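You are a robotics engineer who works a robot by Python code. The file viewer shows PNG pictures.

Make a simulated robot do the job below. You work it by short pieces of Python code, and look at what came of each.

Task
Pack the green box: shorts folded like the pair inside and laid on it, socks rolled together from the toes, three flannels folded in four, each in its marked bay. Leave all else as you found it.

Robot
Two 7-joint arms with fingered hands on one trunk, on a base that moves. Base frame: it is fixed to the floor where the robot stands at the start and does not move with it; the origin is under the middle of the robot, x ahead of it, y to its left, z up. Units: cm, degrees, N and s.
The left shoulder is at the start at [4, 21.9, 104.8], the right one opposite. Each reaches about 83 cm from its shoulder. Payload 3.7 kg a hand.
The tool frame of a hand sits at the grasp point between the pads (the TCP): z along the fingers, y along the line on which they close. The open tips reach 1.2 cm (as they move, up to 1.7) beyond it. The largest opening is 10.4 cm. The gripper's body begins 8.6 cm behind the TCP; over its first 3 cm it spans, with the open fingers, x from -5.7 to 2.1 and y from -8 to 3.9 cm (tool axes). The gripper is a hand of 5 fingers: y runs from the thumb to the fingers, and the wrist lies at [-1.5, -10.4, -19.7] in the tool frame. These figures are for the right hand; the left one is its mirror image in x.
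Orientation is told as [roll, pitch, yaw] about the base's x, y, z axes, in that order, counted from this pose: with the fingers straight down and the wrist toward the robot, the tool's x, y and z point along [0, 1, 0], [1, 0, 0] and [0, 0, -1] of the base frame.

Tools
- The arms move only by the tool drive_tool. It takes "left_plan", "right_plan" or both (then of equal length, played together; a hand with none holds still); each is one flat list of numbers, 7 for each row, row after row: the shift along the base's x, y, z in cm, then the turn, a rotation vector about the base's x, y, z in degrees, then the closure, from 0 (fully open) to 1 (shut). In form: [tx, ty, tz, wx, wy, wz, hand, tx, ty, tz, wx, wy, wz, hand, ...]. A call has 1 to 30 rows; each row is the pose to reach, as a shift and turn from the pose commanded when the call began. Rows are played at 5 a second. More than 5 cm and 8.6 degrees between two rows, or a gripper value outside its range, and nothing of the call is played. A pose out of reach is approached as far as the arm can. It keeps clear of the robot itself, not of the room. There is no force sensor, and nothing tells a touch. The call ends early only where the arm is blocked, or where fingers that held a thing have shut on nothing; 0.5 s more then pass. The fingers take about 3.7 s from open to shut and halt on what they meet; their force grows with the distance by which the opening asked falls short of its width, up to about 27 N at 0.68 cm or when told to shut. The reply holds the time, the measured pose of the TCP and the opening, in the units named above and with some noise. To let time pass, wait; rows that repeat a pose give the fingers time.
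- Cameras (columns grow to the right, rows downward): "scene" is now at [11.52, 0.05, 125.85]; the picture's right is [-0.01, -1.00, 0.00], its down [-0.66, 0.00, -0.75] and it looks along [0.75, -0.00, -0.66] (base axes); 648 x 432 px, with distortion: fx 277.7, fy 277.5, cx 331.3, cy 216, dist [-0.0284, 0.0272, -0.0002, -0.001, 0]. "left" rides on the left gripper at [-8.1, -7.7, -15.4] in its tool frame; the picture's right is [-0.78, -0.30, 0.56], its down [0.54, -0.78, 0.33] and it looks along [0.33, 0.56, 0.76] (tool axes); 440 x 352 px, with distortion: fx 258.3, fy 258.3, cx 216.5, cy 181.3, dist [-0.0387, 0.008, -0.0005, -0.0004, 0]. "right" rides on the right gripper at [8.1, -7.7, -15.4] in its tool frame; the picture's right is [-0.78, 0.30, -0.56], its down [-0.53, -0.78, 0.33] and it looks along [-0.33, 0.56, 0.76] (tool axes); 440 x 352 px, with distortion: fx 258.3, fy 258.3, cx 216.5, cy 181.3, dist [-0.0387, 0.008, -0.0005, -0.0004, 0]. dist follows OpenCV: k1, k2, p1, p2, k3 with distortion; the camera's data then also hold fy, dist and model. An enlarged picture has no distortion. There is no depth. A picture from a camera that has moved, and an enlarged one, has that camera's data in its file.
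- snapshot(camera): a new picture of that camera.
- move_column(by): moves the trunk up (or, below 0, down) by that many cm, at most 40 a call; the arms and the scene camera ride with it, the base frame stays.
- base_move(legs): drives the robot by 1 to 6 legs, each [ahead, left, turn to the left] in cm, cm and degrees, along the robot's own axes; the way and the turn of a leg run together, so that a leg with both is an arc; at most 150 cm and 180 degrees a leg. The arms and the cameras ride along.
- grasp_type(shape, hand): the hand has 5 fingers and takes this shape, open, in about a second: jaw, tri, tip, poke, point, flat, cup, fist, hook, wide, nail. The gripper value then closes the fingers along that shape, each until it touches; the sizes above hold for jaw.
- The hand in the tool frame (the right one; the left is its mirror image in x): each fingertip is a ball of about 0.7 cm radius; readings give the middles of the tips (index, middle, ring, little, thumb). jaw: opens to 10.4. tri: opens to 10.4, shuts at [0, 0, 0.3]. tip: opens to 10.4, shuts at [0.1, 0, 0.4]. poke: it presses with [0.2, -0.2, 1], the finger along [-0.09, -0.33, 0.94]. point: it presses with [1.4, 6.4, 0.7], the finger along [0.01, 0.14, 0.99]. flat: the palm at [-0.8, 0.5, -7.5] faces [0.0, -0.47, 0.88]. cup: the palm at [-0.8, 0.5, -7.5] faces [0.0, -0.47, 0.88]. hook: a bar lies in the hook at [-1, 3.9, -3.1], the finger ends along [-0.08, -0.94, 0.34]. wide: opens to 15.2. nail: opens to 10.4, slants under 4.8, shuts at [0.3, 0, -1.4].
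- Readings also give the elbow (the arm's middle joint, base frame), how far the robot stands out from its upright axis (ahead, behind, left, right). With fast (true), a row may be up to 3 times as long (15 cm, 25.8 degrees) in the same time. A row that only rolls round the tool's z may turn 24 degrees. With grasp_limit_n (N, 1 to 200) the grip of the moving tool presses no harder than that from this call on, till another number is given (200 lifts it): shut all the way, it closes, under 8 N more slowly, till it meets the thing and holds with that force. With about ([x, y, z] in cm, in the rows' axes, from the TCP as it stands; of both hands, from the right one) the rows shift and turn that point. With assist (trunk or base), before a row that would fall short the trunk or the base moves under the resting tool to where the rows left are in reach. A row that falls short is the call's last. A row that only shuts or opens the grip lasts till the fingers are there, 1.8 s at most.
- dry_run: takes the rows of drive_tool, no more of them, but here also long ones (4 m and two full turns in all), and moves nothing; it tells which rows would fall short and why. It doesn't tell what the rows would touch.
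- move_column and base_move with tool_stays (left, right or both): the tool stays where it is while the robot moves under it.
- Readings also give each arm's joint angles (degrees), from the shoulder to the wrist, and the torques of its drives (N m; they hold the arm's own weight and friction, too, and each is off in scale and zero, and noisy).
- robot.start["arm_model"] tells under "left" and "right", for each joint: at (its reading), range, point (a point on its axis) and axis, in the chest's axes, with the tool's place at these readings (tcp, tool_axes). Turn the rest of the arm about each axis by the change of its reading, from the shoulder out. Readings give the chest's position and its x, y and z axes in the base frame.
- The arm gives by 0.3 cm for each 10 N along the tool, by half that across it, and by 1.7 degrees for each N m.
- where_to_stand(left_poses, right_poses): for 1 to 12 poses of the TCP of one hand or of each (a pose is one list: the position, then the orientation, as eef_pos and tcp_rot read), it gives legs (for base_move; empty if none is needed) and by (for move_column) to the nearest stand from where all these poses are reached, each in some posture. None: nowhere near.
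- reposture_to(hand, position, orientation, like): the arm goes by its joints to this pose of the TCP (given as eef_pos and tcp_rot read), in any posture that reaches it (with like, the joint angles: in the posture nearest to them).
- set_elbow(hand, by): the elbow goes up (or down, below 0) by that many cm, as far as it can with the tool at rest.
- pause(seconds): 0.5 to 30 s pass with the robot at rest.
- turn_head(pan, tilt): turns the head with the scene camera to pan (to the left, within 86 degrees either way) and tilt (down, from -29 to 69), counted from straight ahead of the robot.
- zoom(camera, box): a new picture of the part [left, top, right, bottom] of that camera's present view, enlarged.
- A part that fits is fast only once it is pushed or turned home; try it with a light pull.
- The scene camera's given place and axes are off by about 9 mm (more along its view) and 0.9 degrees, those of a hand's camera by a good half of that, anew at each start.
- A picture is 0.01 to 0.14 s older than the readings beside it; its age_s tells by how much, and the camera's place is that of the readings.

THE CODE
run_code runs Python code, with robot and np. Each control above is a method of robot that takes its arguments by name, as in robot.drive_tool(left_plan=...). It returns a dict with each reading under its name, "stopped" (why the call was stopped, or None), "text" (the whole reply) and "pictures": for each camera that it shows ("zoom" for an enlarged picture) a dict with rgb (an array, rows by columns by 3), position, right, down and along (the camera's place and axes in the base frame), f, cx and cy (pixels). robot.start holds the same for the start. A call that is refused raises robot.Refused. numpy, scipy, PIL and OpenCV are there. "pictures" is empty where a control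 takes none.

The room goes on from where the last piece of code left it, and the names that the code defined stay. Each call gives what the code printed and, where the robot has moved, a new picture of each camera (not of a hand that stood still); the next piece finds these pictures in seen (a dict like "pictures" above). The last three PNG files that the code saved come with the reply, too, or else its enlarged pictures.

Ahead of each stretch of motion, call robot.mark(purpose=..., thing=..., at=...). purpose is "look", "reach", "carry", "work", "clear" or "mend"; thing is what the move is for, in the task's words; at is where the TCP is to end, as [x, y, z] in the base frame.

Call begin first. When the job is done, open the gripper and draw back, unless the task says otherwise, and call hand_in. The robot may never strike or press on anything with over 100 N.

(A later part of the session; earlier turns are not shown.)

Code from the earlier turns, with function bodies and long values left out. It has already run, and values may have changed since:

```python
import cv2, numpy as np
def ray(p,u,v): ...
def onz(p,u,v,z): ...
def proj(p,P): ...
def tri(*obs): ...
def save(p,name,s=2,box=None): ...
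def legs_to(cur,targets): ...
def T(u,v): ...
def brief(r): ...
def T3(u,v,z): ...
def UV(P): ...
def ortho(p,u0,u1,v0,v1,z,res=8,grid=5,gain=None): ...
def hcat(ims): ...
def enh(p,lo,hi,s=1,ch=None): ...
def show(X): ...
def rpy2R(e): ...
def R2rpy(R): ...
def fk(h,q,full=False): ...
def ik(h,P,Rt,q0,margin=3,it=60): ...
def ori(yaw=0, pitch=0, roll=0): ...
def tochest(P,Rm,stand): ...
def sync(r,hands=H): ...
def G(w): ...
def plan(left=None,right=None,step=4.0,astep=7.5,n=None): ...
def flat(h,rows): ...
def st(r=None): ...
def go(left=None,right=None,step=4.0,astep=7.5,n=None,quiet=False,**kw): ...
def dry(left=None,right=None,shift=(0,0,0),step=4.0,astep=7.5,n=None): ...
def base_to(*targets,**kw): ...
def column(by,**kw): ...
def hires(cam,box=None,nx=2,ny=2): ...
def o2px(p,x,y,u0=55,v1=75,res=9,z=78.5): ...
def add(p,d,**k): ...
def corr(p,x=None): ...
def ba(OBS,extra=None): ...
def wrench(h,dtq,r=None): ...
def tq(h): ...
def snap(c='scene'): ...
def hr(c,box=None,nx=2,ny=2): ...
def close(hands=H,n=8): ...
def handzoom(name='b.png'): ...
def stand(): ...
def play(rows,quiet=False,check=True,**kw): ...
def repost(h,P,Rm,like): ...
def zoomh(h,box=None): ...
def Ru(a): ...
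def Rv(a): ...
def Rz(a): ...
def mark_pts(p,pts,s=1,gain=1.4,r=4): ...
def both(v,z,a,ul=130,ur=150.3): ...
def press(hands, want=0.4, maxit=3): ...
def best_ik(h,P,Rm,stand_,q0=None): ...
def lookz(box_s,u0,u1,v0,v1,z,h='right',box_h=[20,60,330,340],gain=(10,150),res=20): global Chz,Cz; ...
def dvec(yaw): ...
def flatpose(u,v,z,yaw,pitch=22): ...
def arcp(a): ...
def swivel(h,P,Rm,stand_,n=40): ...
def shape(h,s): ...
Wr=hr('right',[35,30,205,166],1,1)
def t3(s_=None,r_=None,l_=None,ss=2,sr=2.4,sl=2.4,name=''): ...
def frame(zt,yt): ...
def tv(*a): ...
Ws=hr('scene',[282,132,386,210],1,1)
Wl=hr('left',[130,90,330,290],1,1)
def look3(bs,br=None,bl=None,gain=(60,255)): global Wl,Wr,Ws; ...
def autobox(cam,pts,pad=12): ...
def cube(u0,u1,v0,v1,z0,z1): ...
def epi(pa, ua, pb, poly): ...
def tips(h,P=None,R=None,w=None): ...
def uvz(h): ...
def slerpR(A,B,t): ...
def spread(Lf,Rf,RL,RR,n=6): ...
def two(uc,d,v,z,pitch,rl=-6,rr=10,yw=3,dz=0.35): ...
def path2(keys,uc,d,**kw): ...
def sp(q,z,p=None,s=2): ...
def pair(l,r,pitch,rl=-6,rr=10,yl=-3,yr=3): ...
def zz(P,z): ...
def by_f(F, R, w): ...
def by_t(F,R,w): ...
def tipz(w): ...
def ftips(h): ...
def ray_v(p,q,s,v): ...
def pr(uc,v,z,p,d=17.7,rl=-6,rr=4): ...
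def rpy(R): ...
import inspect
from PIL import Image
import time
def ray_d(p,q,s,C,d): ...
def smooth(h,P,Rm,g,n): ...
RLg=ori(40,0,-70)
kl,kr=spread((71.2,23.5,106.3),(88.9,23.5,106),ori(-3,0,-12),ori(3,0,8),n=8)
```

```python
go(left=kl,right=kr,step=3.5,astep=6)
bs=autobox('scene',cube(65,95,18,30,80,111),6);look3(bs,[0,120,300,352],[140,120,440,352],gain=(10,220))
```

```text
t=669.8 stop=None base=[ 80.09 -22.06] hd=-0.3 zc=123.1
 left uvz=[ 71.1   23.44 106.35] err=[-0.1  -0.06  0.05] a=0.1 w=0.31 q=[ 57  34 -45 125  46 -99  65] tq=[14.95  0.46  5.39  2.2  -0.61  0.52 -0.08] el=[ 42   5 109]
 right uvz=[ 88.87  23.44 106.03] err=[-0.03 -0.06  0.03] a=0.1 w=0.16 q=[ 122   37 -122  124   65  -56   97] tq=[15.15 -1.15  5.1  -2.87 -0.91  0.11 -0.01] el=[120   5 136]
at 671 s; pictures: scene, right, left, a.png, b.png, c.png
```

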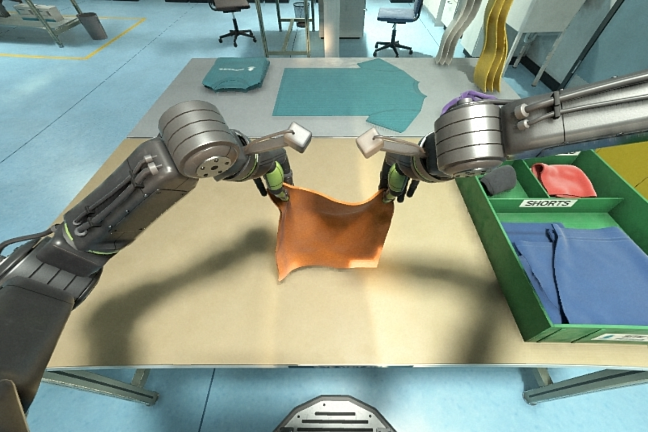

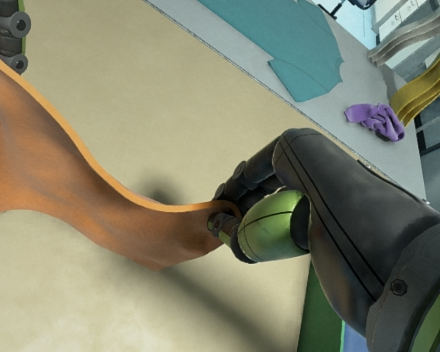

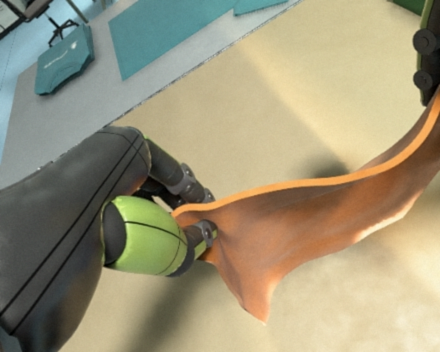

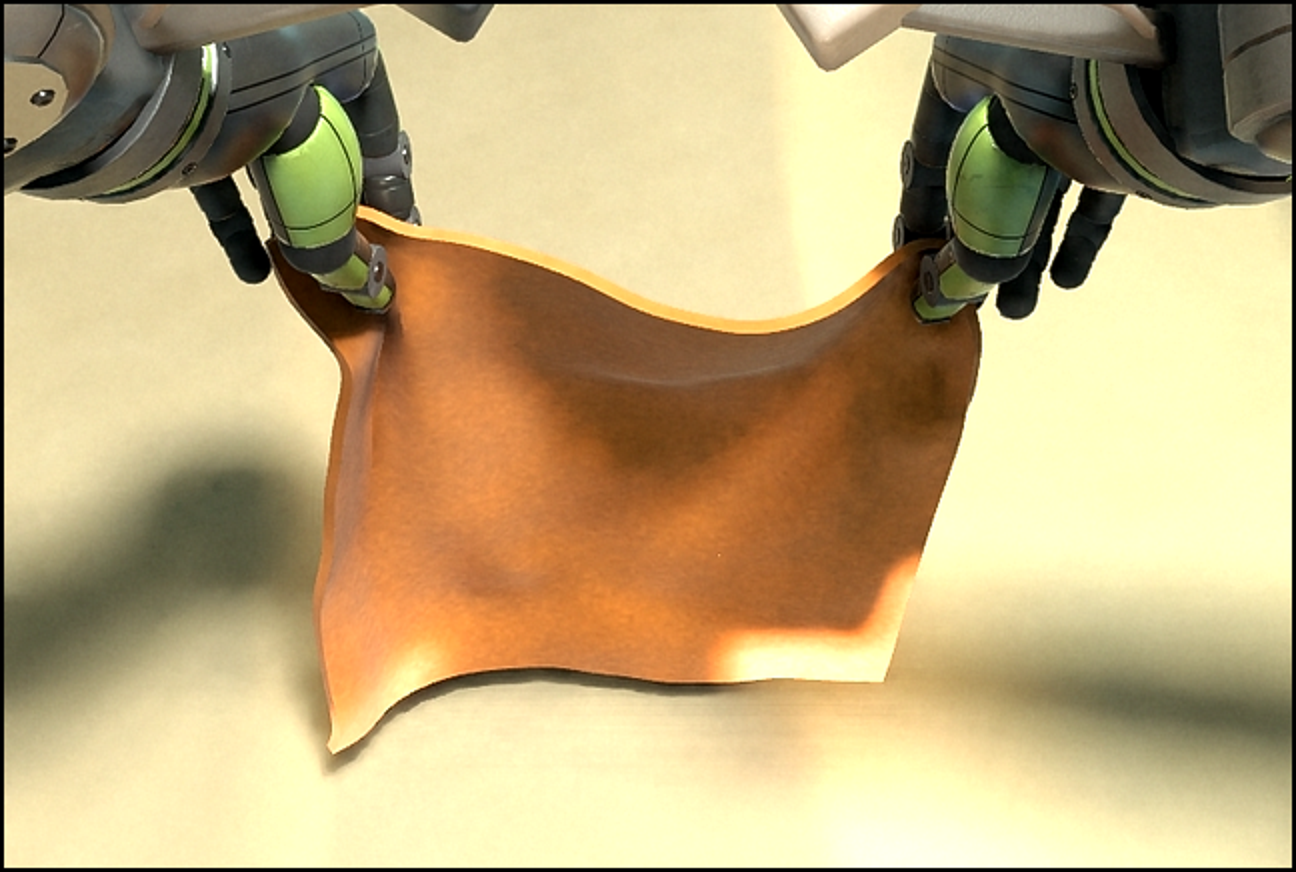

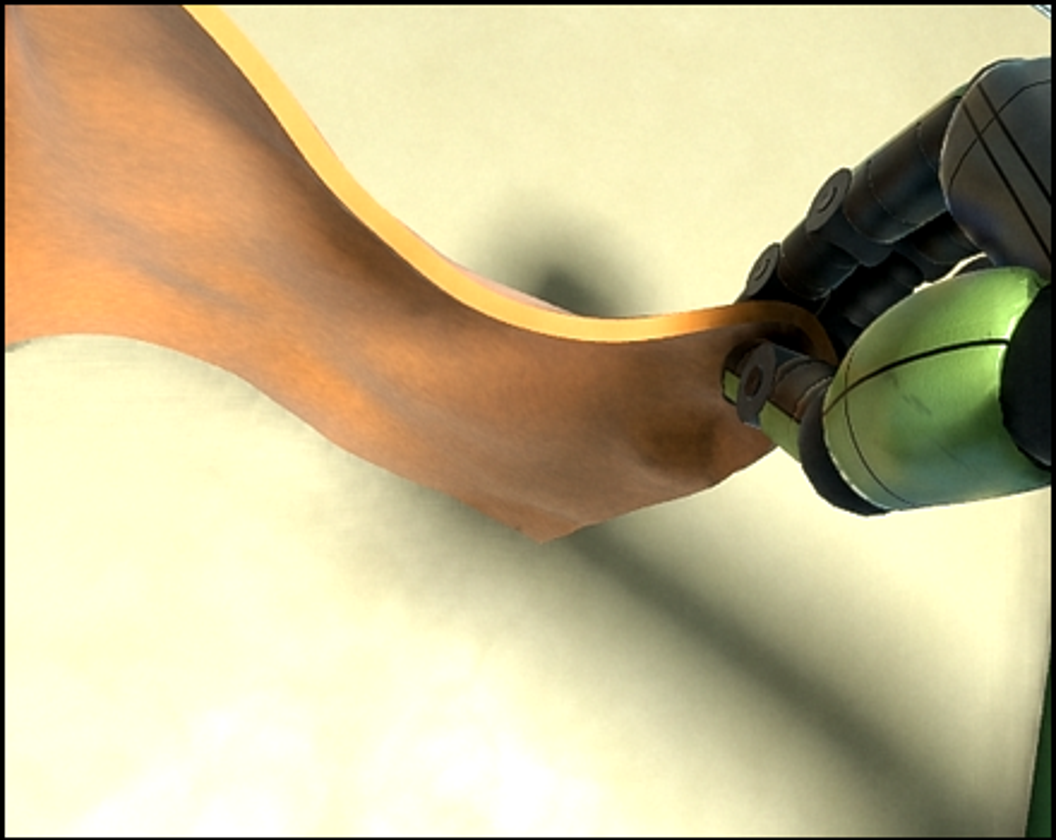

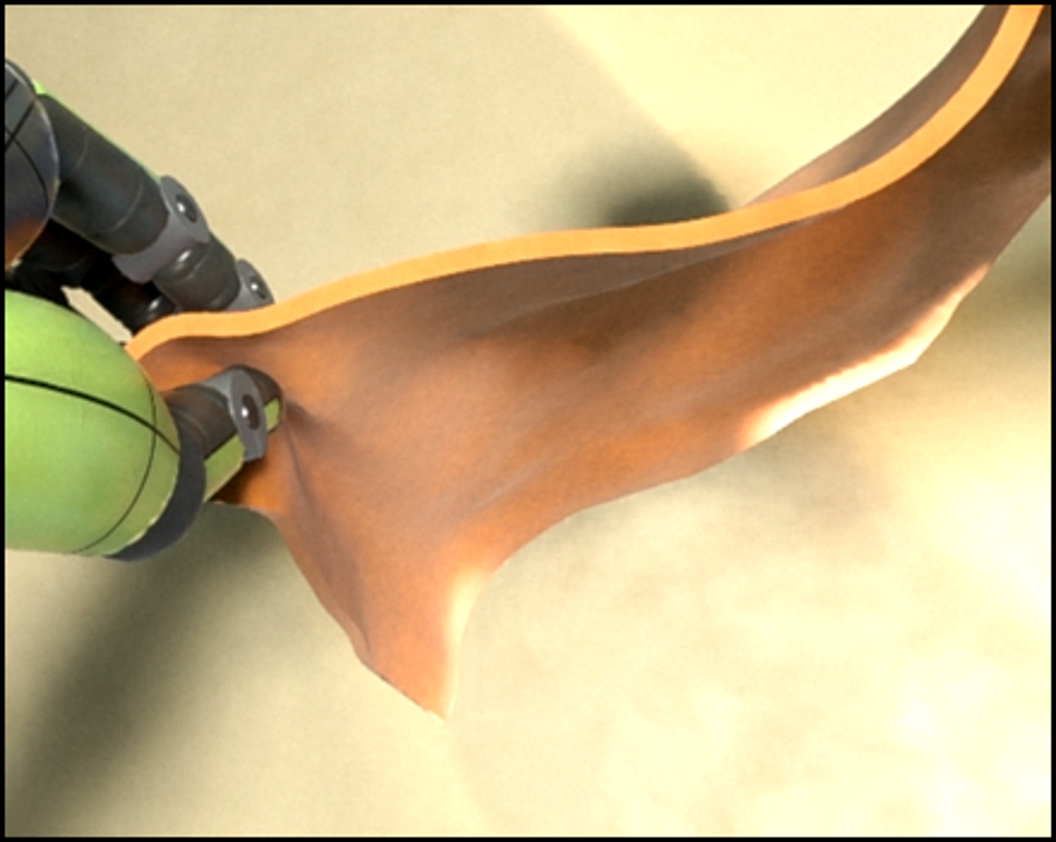

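```python
t3((333,753),None,(444,718),name='BL')
t3((885,682),(541,542),(914,365),name='BR')
poly=np.array([(360,212),(410,229),(500,243),(600,283),(680,318),(750,327),(810,313),(870,275),(915,245)])
pts=[epi(Wl,np.array(q)/2.4,Ws,poly/2) for q in [(180,323),(260,320),(380,280),(500,250),(620,240),(720,228),(830,195),(930,135),(1000,55)]]
pts=np.array(pts);print(np.linalg.norm(np.diff(pts,axis=0),axis=1).sum(),pts[-1,0]-pts[0,0])
```

```text
BL [67.09 18.47 84.6 ] [0.01, 0.01]
BR [90.5  23.33 81.97] [0.21, 0.39, 0.44]
[ 70.84  24.51 109.41] 0.03
[ 72.36  23.56 109.65] 0.0
[ 74.6   23.16 109.52] 0.01
[ 76.66  22.8  109.  ] 0.01
[ 78.46  21.99 108.8 ] 0.0
[ 79.98  21.54 108.32] 0.0
[ 81.92  21.4  107.65] 0.0
[ 83.9   21.6  107.43] 0.0
[ 85.56  22.2  107.62] 0.0
15.71452814071332 14.719286176501981
at 671 s; pictures: none, as the robot has not moved
```

```python
def pq(v,z,p,d=18.7,rl=-5,rr=4,dv=0,dz=-0.9,uc=80): return pair((uc-d/2,v+dv,z+dz),(uc+d/2,v,z),p,rl=rl,rr=rr)
K=[pq(23.8,105.6,0),pq(25.5,103.8,-2),pq(29.5,101.3,-5),pq(36,96.5,-10,dv=-0.5,dz=-0.7),pq(42.5,90.5,-12,dv=-1.0,dz=-0.3),pq(46,87.3,-12,dv=-1.2,dz=0)]
kl=[k[0] for k in K];kr=[k[1] for k in K]
robot.mark(purpose='work',thing='orange flannel',at=list(T3(89.3,46,87.3)))
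go(left=kl,right=kr,step=2.0,astep=4)
bs=autobox('scene',cube(64,96,18,50,80,90),6);look3(bs,[0,120,300,352],[140,120,440,352],gain=(10,240))
```

```text
t=675.2 stop=None base=[ 80.09 -22.06] hd=-0.3 zc=123.2
 left uvz=[70.56 44.82 87.35] err=[-0.09  0.02  0.05] a=0.2 w=0.31 q=[ 65   6 -54  38  44 -63  25] tq=[20.71 -0.55  3.12  4.36 -0.42  0.55 -0.05] el=[ 56  11 111]
 right uvz=[89.18 46.18 87.23] err=[-0.17  0.18 -0.07] a=0.3 w=0.16 q=[  80    1 -110   23   99  -48   23] tq=[24.73  0.91  1.74 -2.53 -0.4   0.52 -0.05] el=[101  13 117]
at 675 s; pictures: scene, right, left, a.png, b.png, c.png
```

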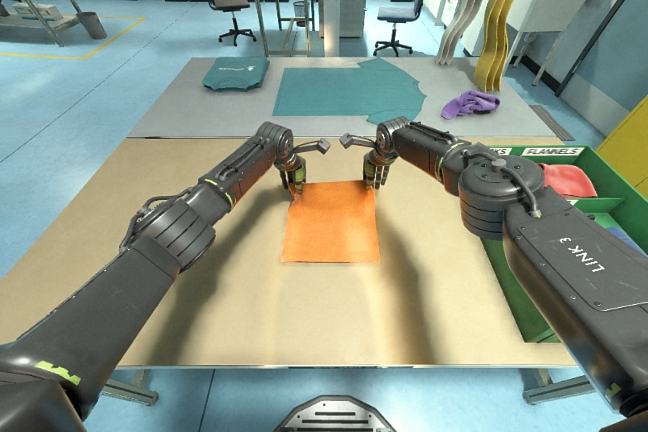

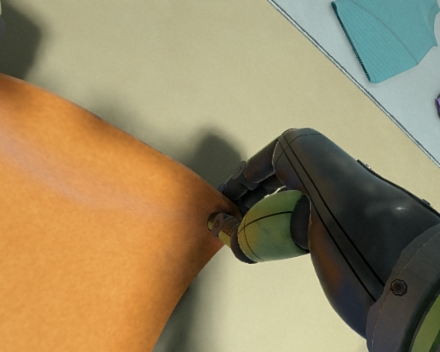

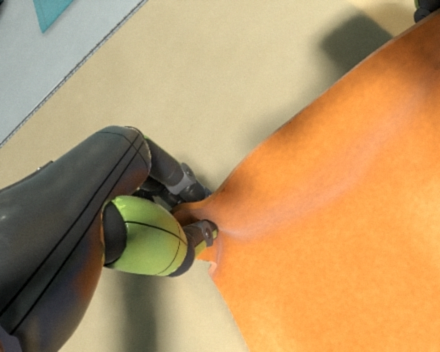

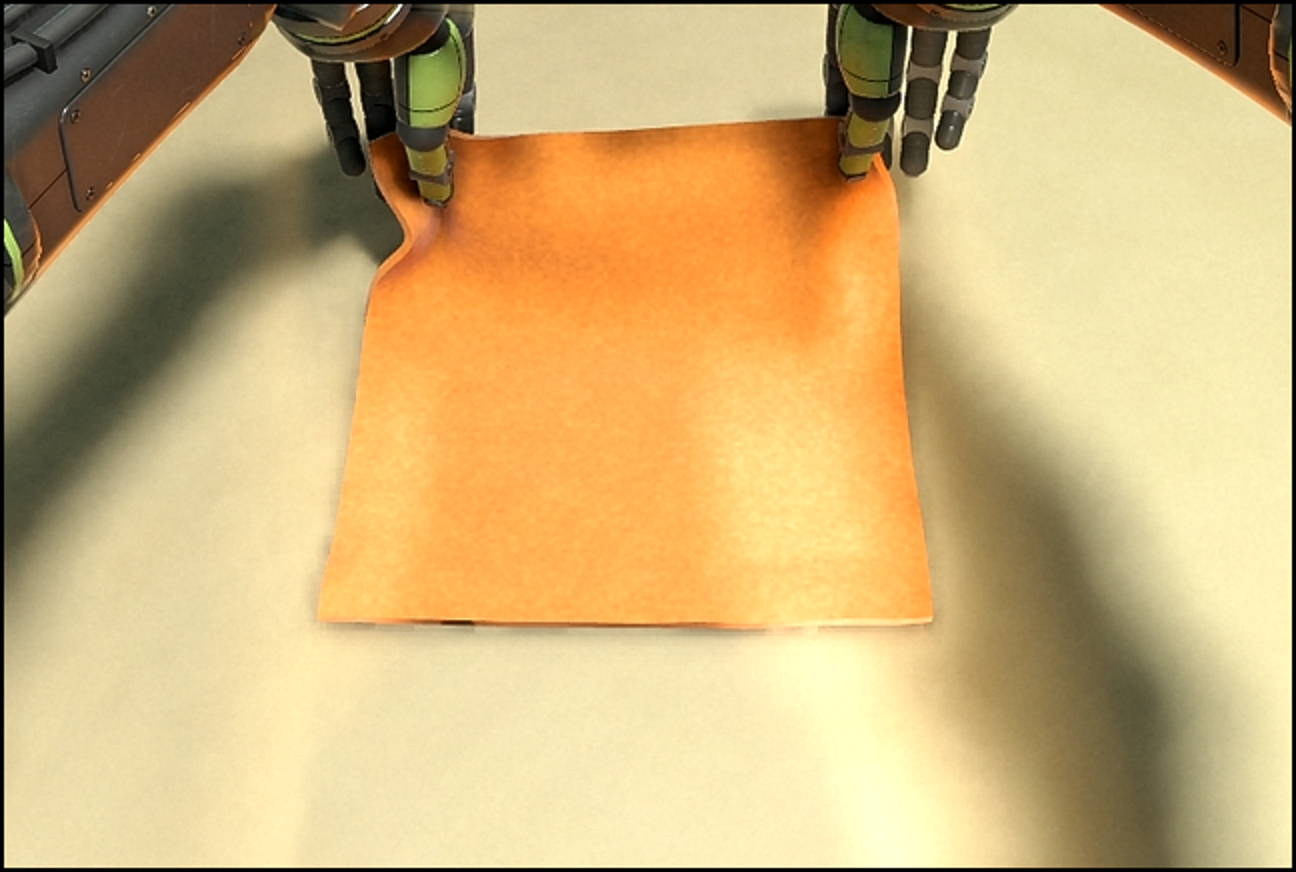

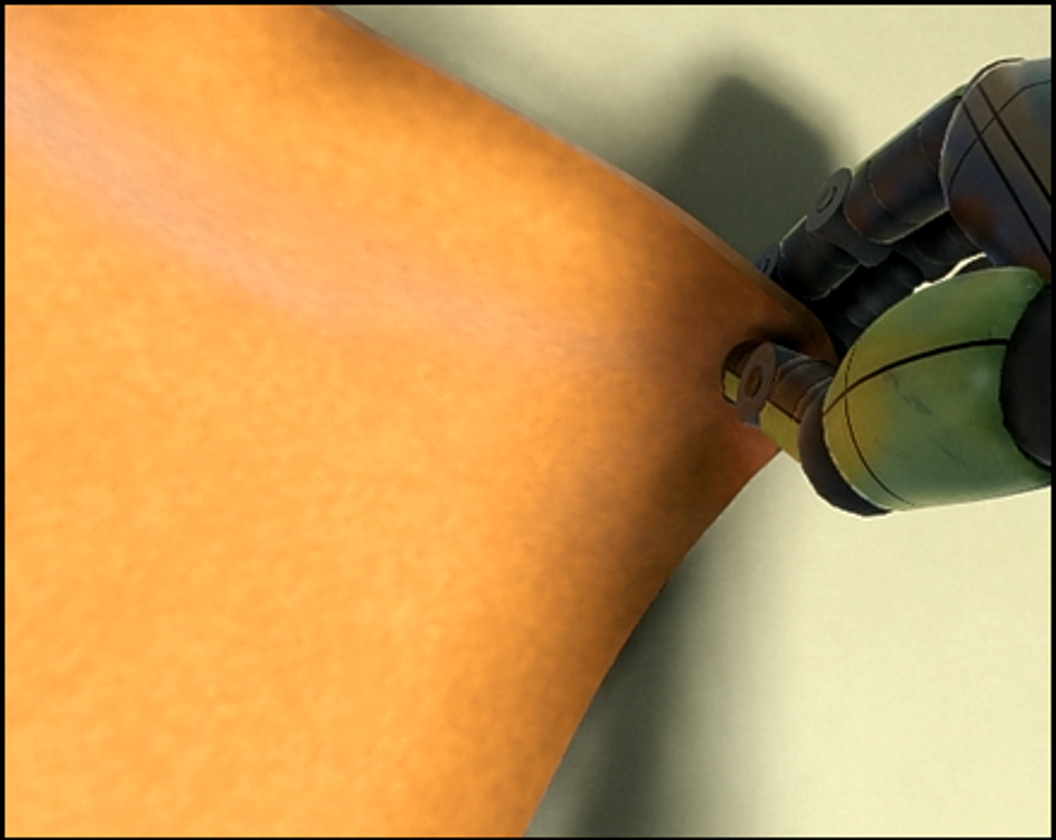

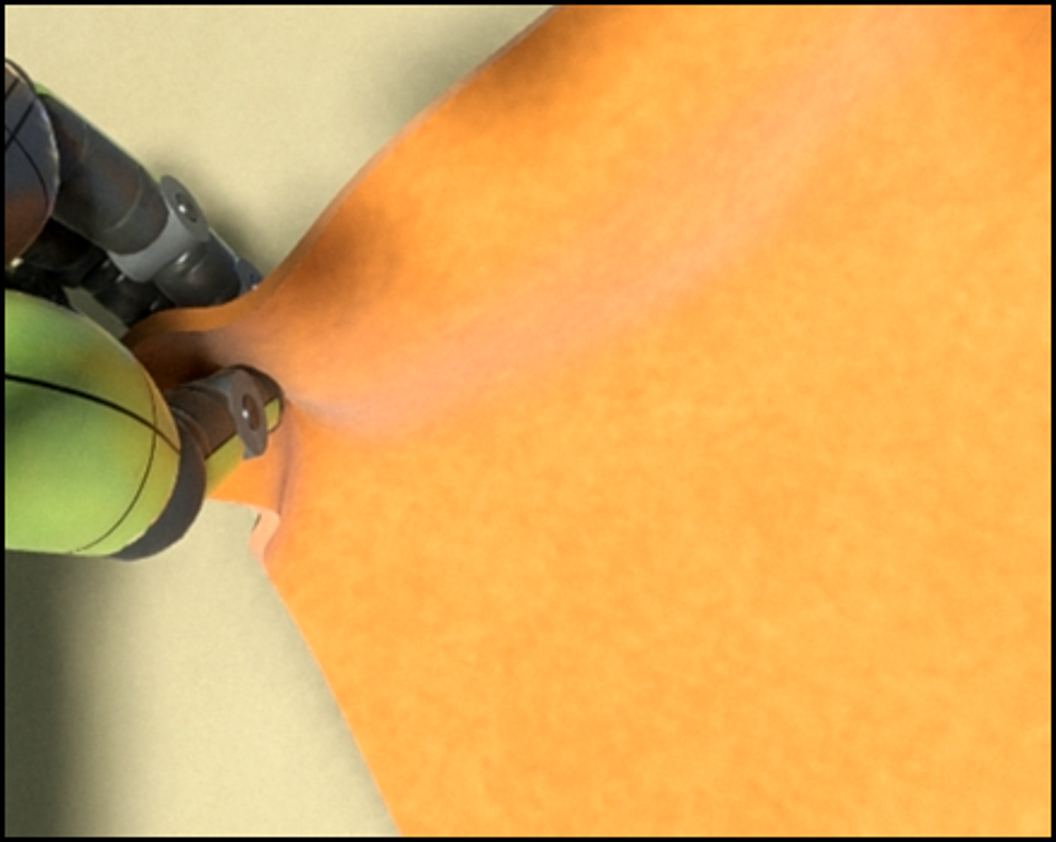

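```python
for q in [(319,620),(932,620),(620,624),(343,475),(913,475),(357,380),(903,380)]:print(q,sp(q,80.8))
for h,q in [('left',(438,205)),('right',(853,180))]: print(h,ftips(h)[-1], 2*proj(Ws,[T3(*ftips(h)[-1])]))
print(sp((371,143),89.5),sp((371,143),90),sp((890,170),87.2))
```

```text
(319, 620) [66.16 25.84]
(932, 620) [91.9  25.91]
(620, 624) [78.81 25.68]
(343, 475) [66.31 33.31]
(913, 475) [91.86 33.38]
(357, 380) [66.34 38.79]
(903, 380) [91.94 38.84]
left [70.15 44.97 87.4 ] [[435.58 186.64]]
right [89.11 46.3  87.21] [[842.9  169.87]]
[67.33 45.66] [67.45 45.13] [91.31 46.3 ]
at 675 s; pictures: none, as the robot has not moved
```

```python
K=[pq(43,89.2,0,dv=-0.8,dz=-0.2,uc=79.9),pq(38.8,89.6,14,dv=-0.2,dz=-0.3,uc=79.85),pq(34.3,87.8,27,dv=0.4,dz=-0.1,uc=79.8),pq(29.6,84.2,40,dv=0.9,dz=0.3,uc=79.8)]
kl=[k[0] for k in K];kr=[k[1] for k in K]
robot.mark(purpose='work',thing='orange flannel',at=list(T3(89.2,29,83.5)))
go(left=kl,right=kr,step=1.8,astep=5)
bs=autobox('scene',cube(62,96,20,42,80,88),4);look3(bs,[0,120,300,352],[140,120,440,352],gain=(10,240))
```

```text
t=678.7 stop=None base=[ 80.09 -22.06] hd=-0.3 zc=123.1
 left uvz=[70.4  30.41 84.55] err=[-0.05 -0.09  0.05] a=0.0 w=0.27 q=[ 17  30 -55 101 -44 -46  87] tq=[10.03  1.94  4.14  6.2  -0.82 -0.05 -0.09] el=[44 -9 97]
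 right uvz=[89.09 29.53 84.19] err=[-0.06 -0.07 -0.01] a=0.2 w=0.12 q=[  66   29 -123  101  -28  -78  128] tq=[16.45  0.9   3.96  1.51 -1.07 -0.7  -0.03] el=[116   7 111]
at 679 s; pictures: scene, right, left, a.png, b.png, c.png
```

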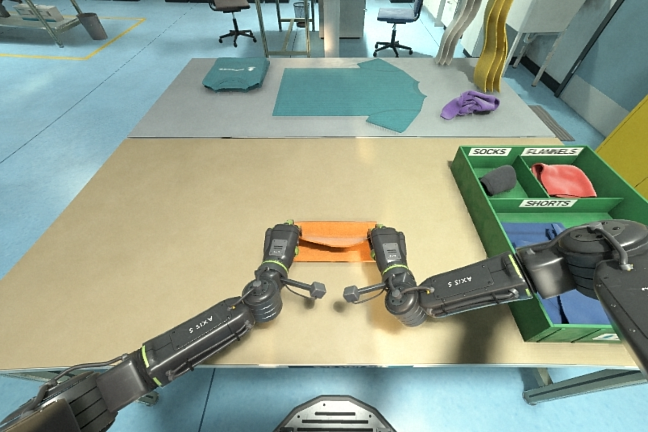

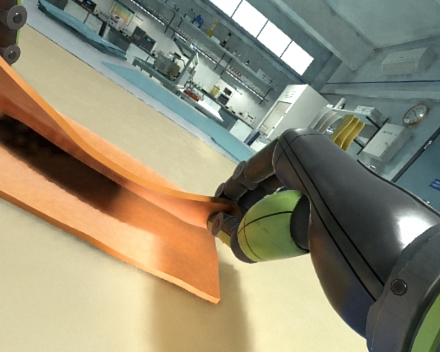

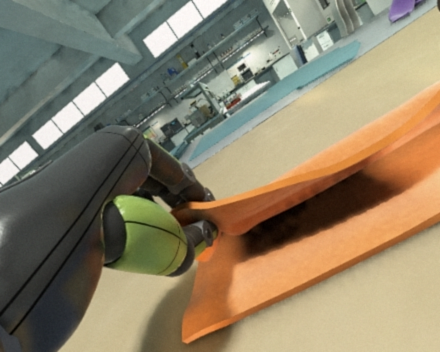

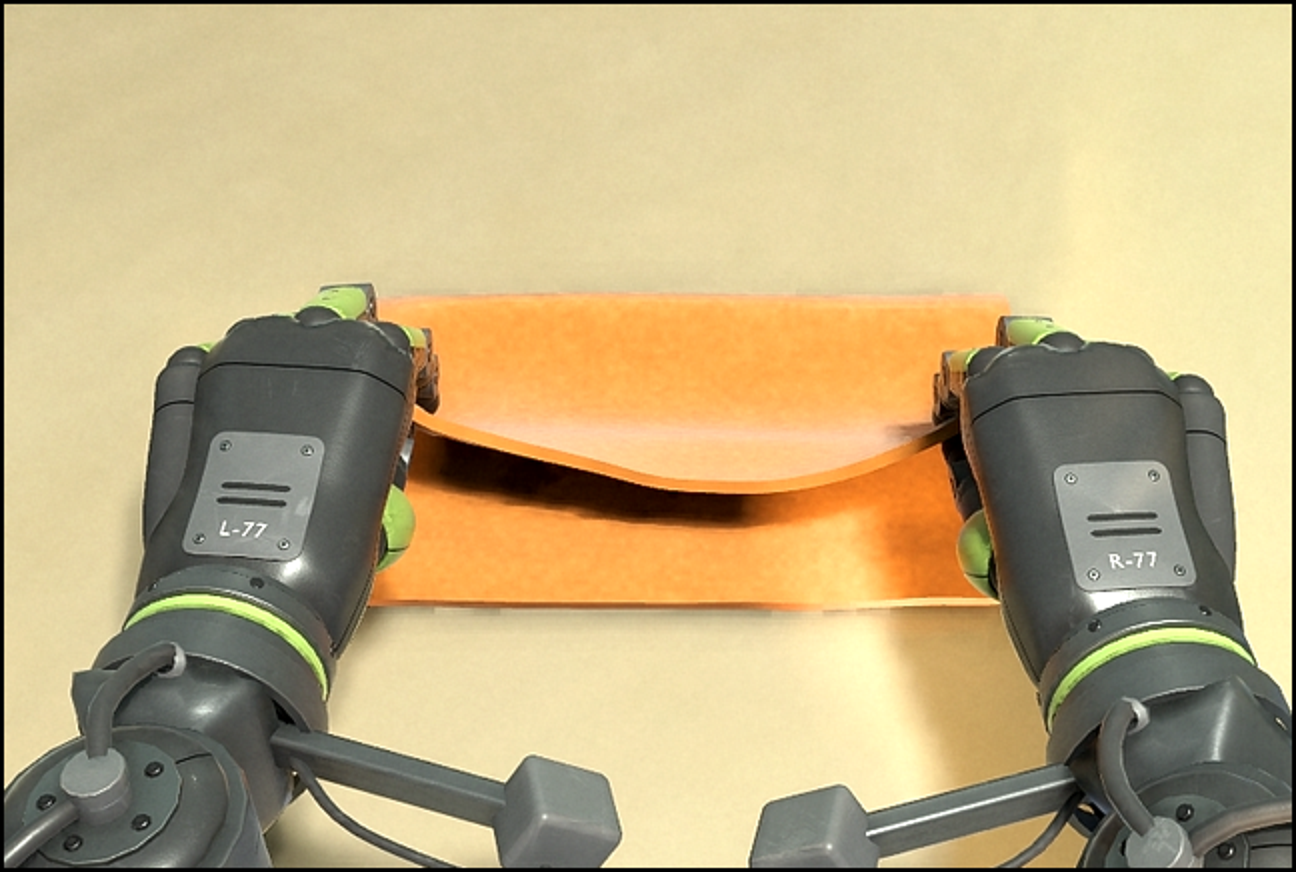

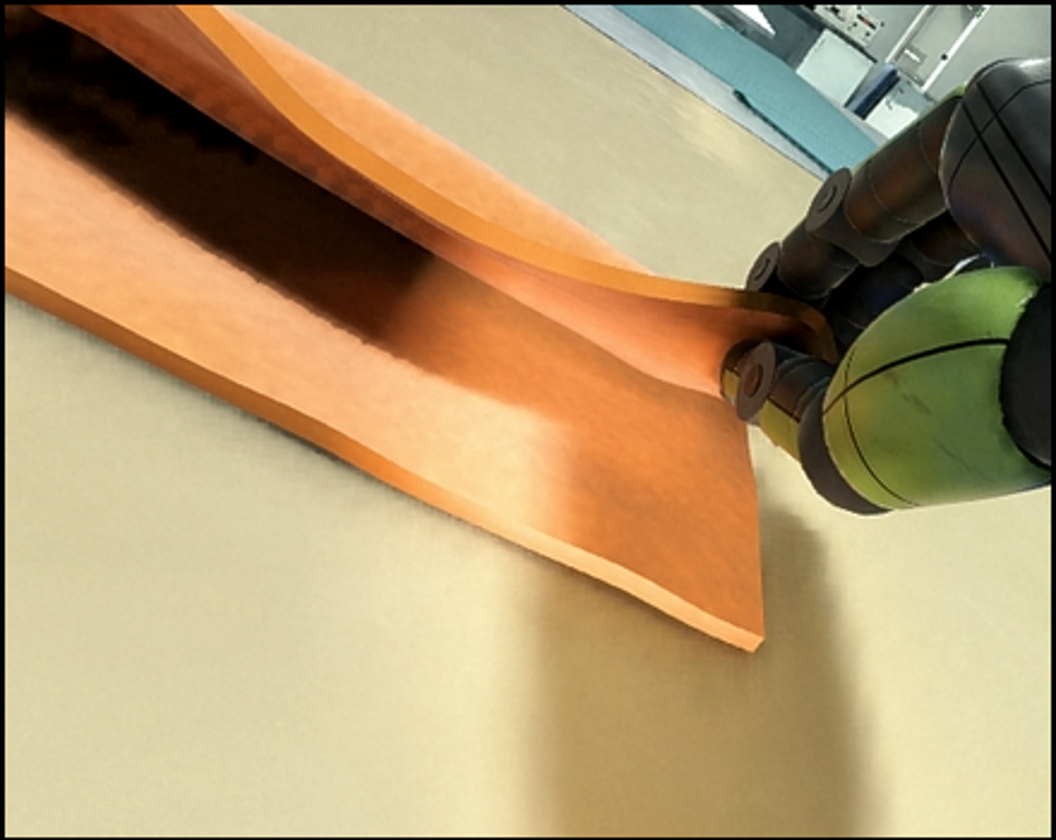

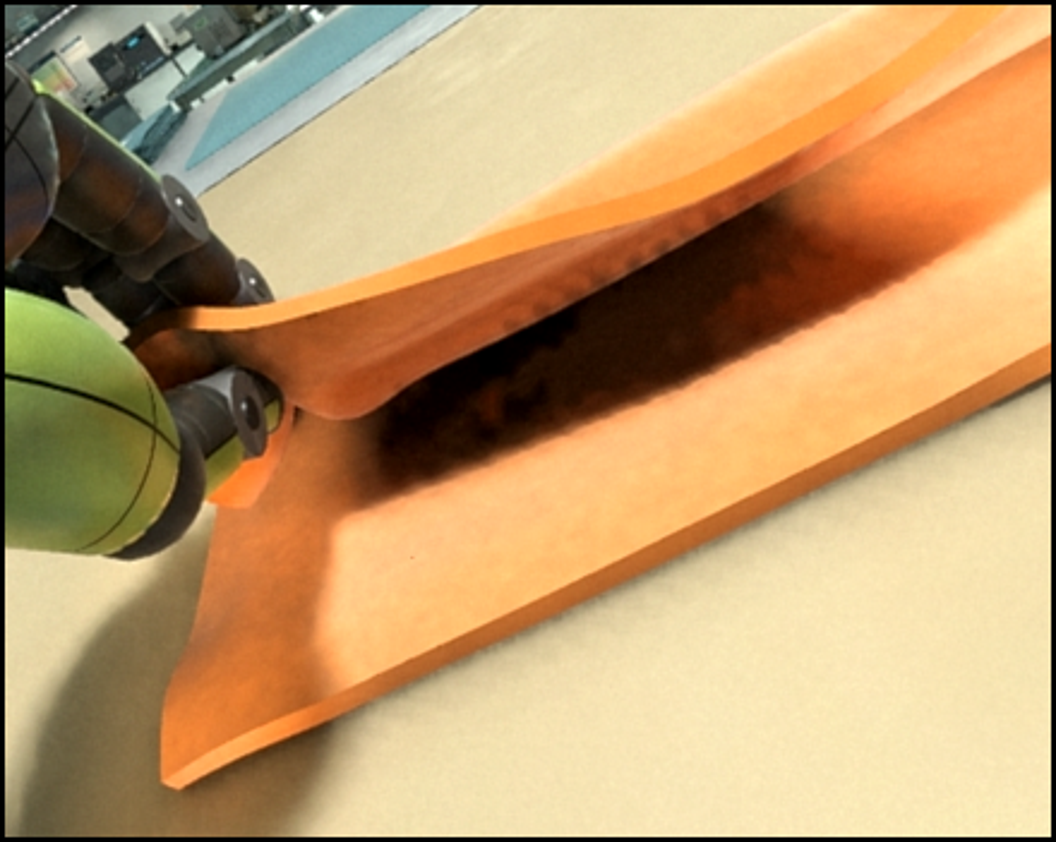

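```python
for q in [(420,296),(550,293),(700,295),(850,296),(1005,296)]:print(q,sp(q,82.0),sp(q,82.5))
print(sp((700,603),80.8))
poly=np.array([(415,418),(480,441),(560,458),(640,479),(720,488),(800,481),(870,462),(955,425)])
for q in [(260,318),(400,275),(550,230),(700,187),(850,100)]:epi(Wl,np.array(q)/2.4,Ws,poly/2)
for q in [(740,297),(620,279),(480,228),(320,133)]:epi(Wr,np.array(q)/2.4,Ws,poly/2)
print('R corner',sp((764,638),80.7,Wr,2.4),'L corner',sp((163,780),81.0,Wl,2.4))
```

```text
(420, 296) [70.22 38.21] [70.3 37.8]
(550, 293) [75.06 38.36] [75.1  37.95]
(700, 295) [80.66 38.28] [80.65 37.87]
(850, 296) [86.25 38.24] [86.19 37.83]
(1005, 296) [92.01 38.25] [91.91 37.85]
[80.59 25.78]
[71.91 28.71 86.99] 0.0
[74.58 28.09 86.54] 0.0
[77.09 27.76 86.  ] 0.0
[79.35 27.58 85.42] 0.01
[81.66 27.26 85.59] 0.01
[87.5  28.53 86.24] 0.01
[85.27 28.07 85.43] 0.01
[82.61 27.77 84.99] 0.01
[79.49 27.9  84.93] 0.01
R corner [91.89 26.95] L corner [65.7  26.16]
at 679 s; pictures: none, as the robot has not moved
```

```python
l,r=pq(28.8,83.35,40,dv=0.85,dz=0.35,uc=79.8)
go(left=[l],right=[r],step=0.8,quiet=True)
robot.mark(purpose='clear',thing='orange flannel',at=list(T3(95,22,89)))
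go(left=[(None,None,G(2.6))],right=[(None,None,G(2.6))],n=[4],quiet=True)
kl=[(T3(68.6,26.6,83.9),None,G(2.8)),(T3(65.5,23,85.5),None,G(3.2)),(T3(60,21,93),ori(-8,25,-5),G(4))]
kr=[(T3(91.0,25.8,83.6),None,G(2.8)),(T3(93.5,23,85.2),None,G(3.2)),(T3(95,24,92),ori(20,25,2),G(4.5))]
go(left=kl,right=kr,step=[1.5,2.2,3.5])
bs=autobox('scene',cube(62,96,21,42,80,86),4);look3(bs,[0,60,340,352],None,gain=(10,250))
```

```text
t=684.4 stop=None base=[ 80.09 -22.06] hd=-0.3 zc=123.2
 left uvz=[59.87 20.9  93.13] err=[-0.13 -0.1   0.13] a=0.2 w=4.21 q=[ 19  66 -52 134  -5 -51  76] tq=[ 8.43  5.75  5.29  3.84 -0.78  0.25 -0.1 ] el=[ 30 -12 110]
 right uvz=[94.96 23.93 92.01] err=[-0.04 -0.07  0.01] a=0.3 w=4.25 q=[  84   56 -123  126  -14  -49  106] tq=[12.47  0.79  4.66  0.92 -1.15 -0.21  0.07] el=[128   1 120]
at 686 s; pictures: scene, right, left, a.png, b.png
```

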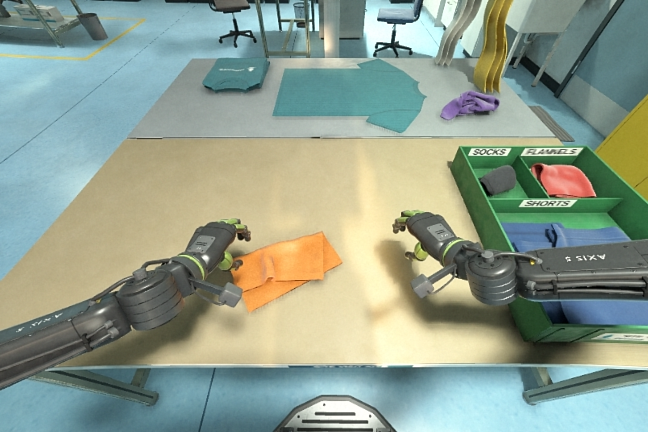

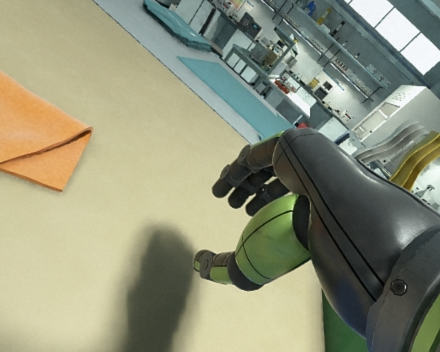

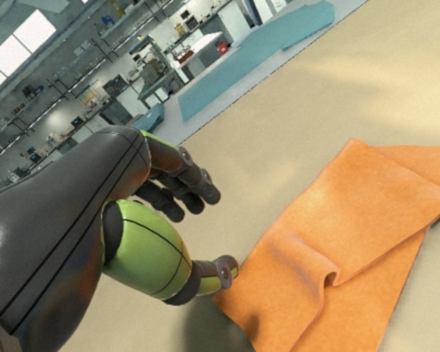

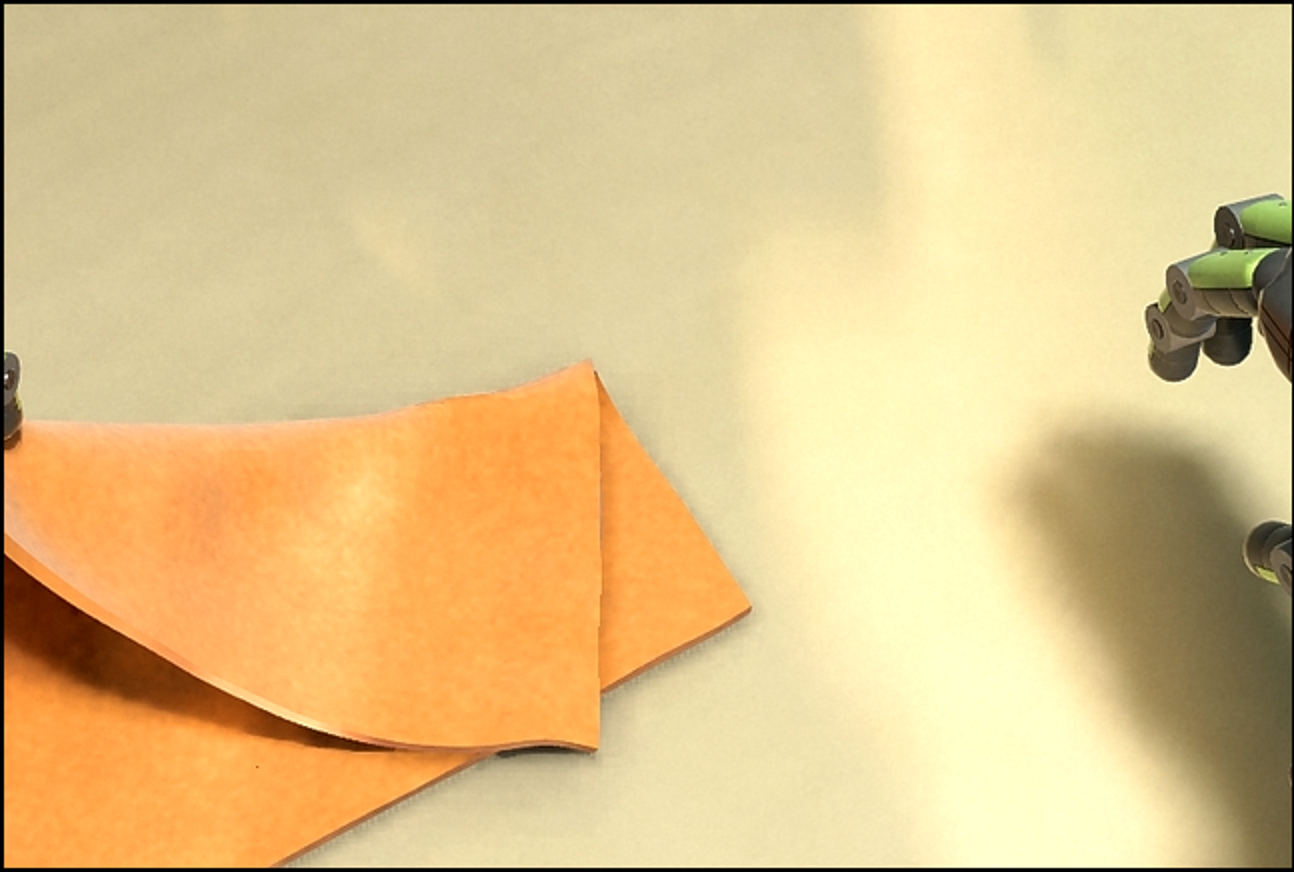

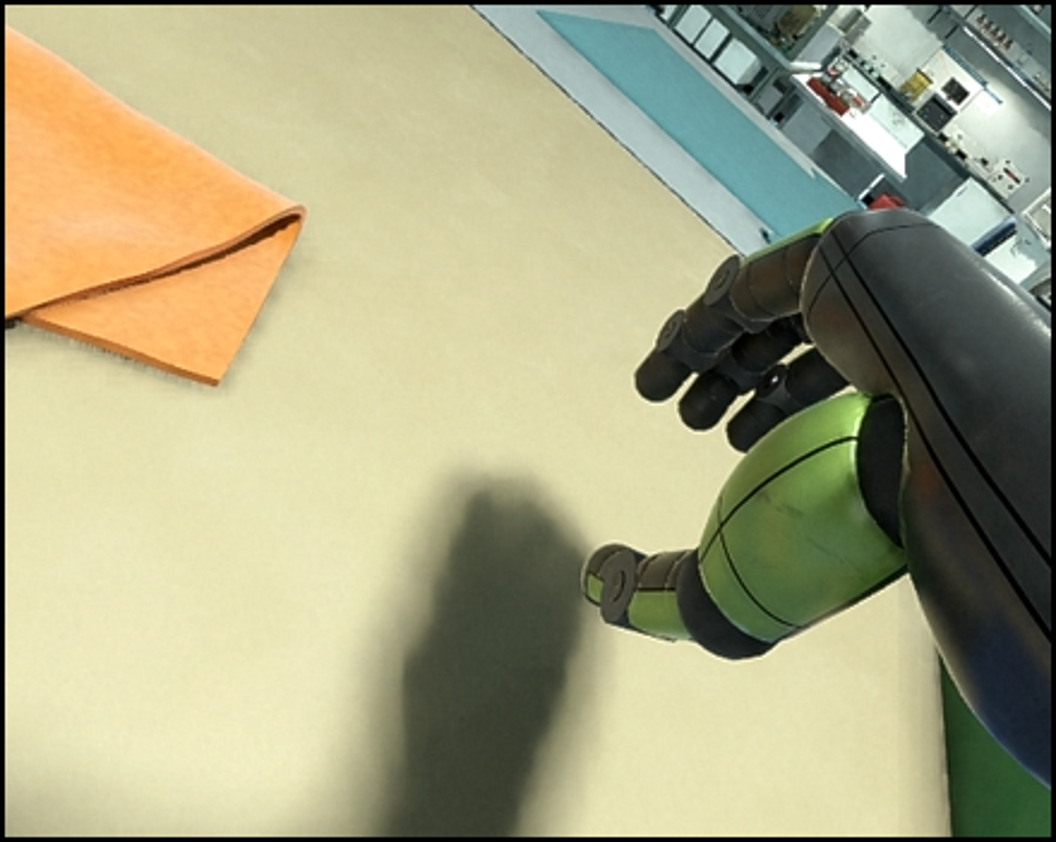

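```python
time.sleep(1)
look3([215,215,355,325],None,[170,110,440,352],gain=(10,255))
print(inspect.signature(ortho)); st(); print(ftips('left'))
```

```text
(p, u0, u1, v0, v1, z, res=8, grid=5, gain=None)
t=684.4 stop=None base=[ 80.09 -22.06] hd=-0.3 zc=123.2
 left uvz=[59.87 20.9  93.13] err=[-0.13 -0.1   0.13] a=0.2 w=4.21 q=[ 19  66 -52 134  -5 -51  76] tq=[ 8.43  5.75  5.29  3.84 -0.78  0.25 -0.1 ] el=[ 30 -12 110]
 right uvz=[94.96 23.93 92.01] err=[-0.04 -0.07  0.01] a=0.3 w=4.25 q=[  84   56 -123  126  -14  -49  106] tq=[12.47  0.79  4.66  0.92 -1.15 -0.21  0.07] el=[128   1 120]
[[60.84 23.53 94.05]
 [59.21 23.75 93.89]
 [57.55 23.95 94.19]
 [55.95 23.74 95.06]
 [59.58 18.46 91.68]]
at 686 s; pictures: a.png, c.png
```

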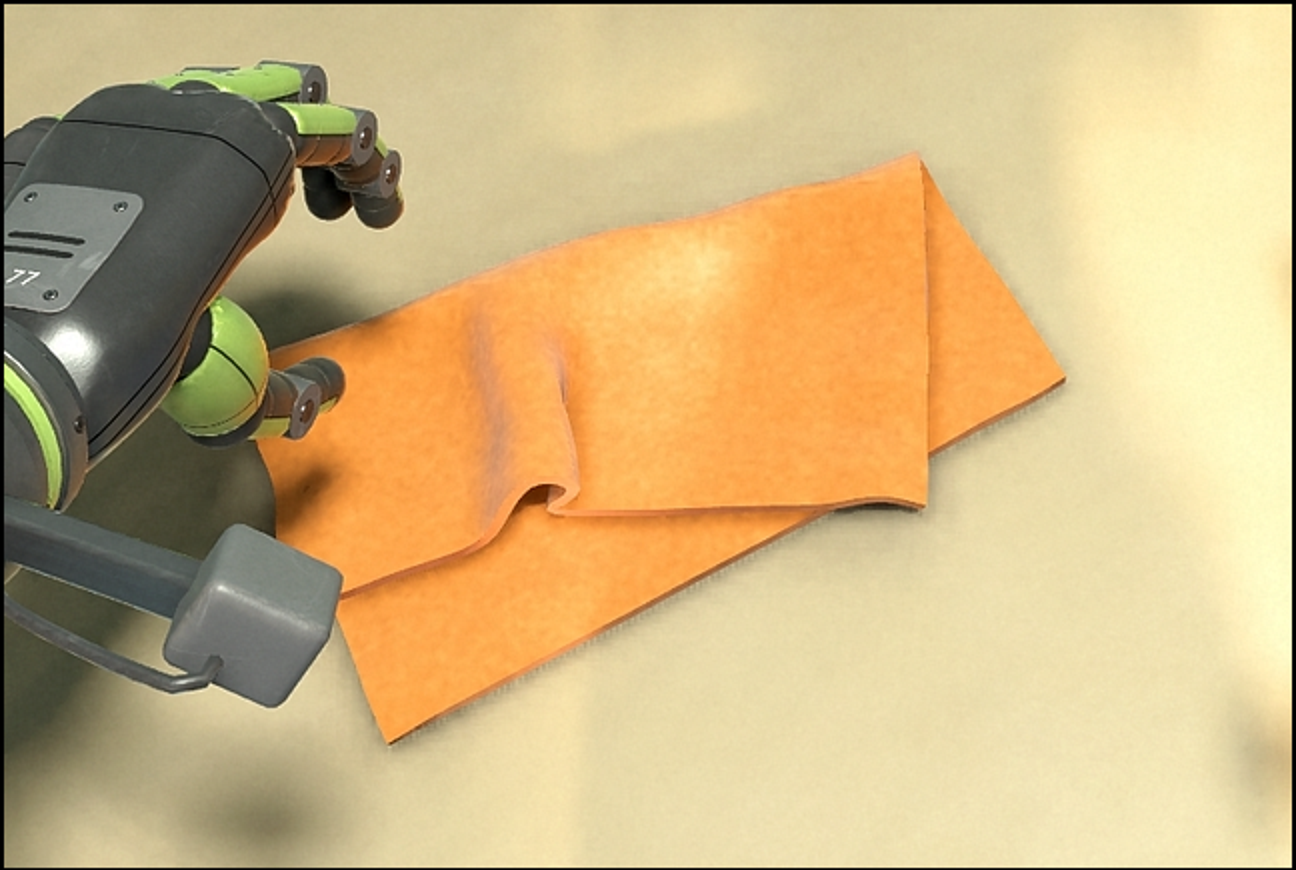

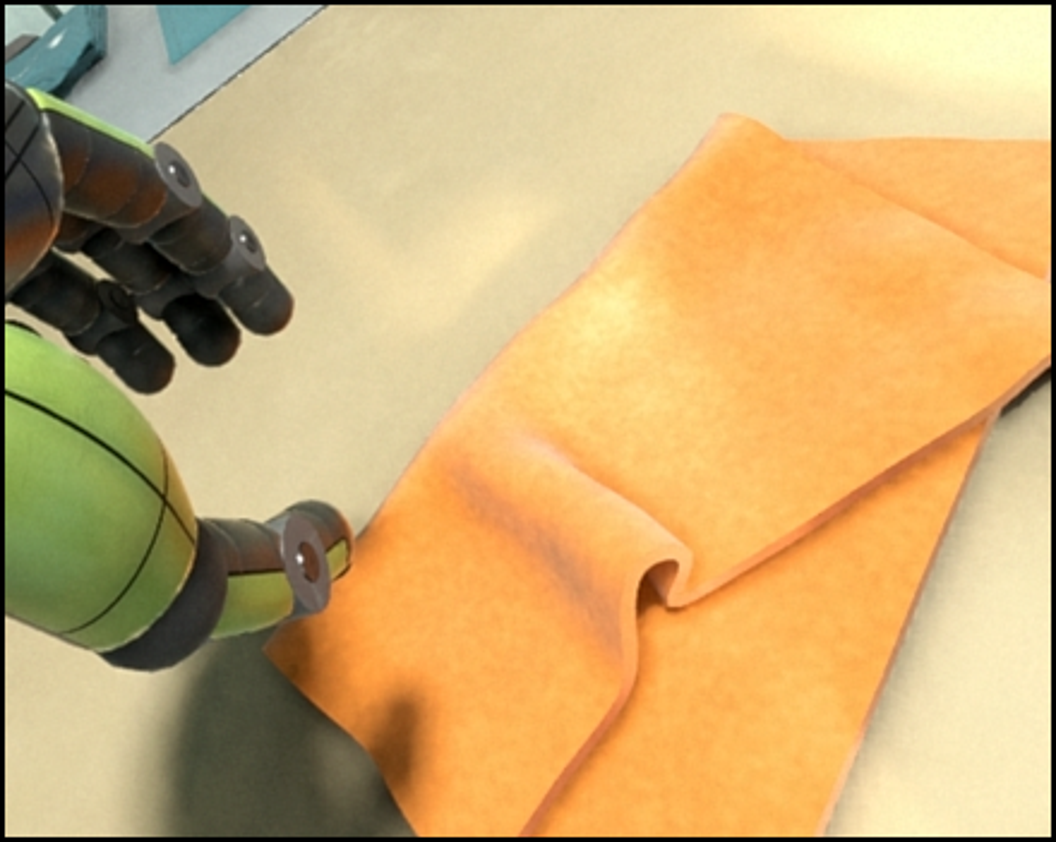

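```python
for n_,q,z in [('LL',(389,741),80.8),('LR',(1065,378),80.8),('UR',(925,505),80.9),('foldR',(918,155),81.5),('foldL',(275,350),81.5),('Uedge',(345,594),81.2),('Uedge2',(470,545),81.2),('Uedge3',(570,512),81.2),('cross',(815,510),81.2)]:print(n_,sp(q,z))
t3((545,481),None,(660,553),name='ridge top mouth')
t3((553,512),None,(675,606),name='ridge right foot')
t3((483,540),None,(630,690),name='ridge left foot')
t3((575,490),None,(690,560),name='ridge right bulge')
t3((830,508),None,(1003,403),name='cross')
print('foldL',sp((265,648),81.6,Wl,2.4),sp((375,755),81.4,Wl,2.4),sp((415,830),81.4,Wl,2.4))
Ws1,Wl1=Ws,Wl
s=hr('scene',[215,215,355,325],2,2)
im=ortho(s,52,88,10,40,81.0,res=32,grid=2)
(im if hasattr(im,'save') else Image.fromarray(im)).save('a.png')
```

```text
LL [60.53 12.28]
LR [82.16 25.54]
UR [77.27 20.48]
foldR [76.66 35.  ]
foldL [53.84 26.18]
Uedge [58.23 17.03]
Uedge2 [62.05 18.79]
Uedge3 [65.24 20.02]
cross [73.55 20.12]
ridge top mouth [65.05 19.4  84.57] [0.01, 0.01]
ridge right foot [64.58 20.21 80.92] [0.05, 0.05]
ridge left foot [62.34 19.15 80.7 ] [0.07, 0.07]
ridge right bulge [65.58 20.2  82.43] [0.01, 0.01]
cross [74.07 20.14 81.43] [0.06, 0.06]
foldL [52.3  25.71] [55.12 20.63] [55.66 18.34]
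at 686 s; pictures: a.png
```

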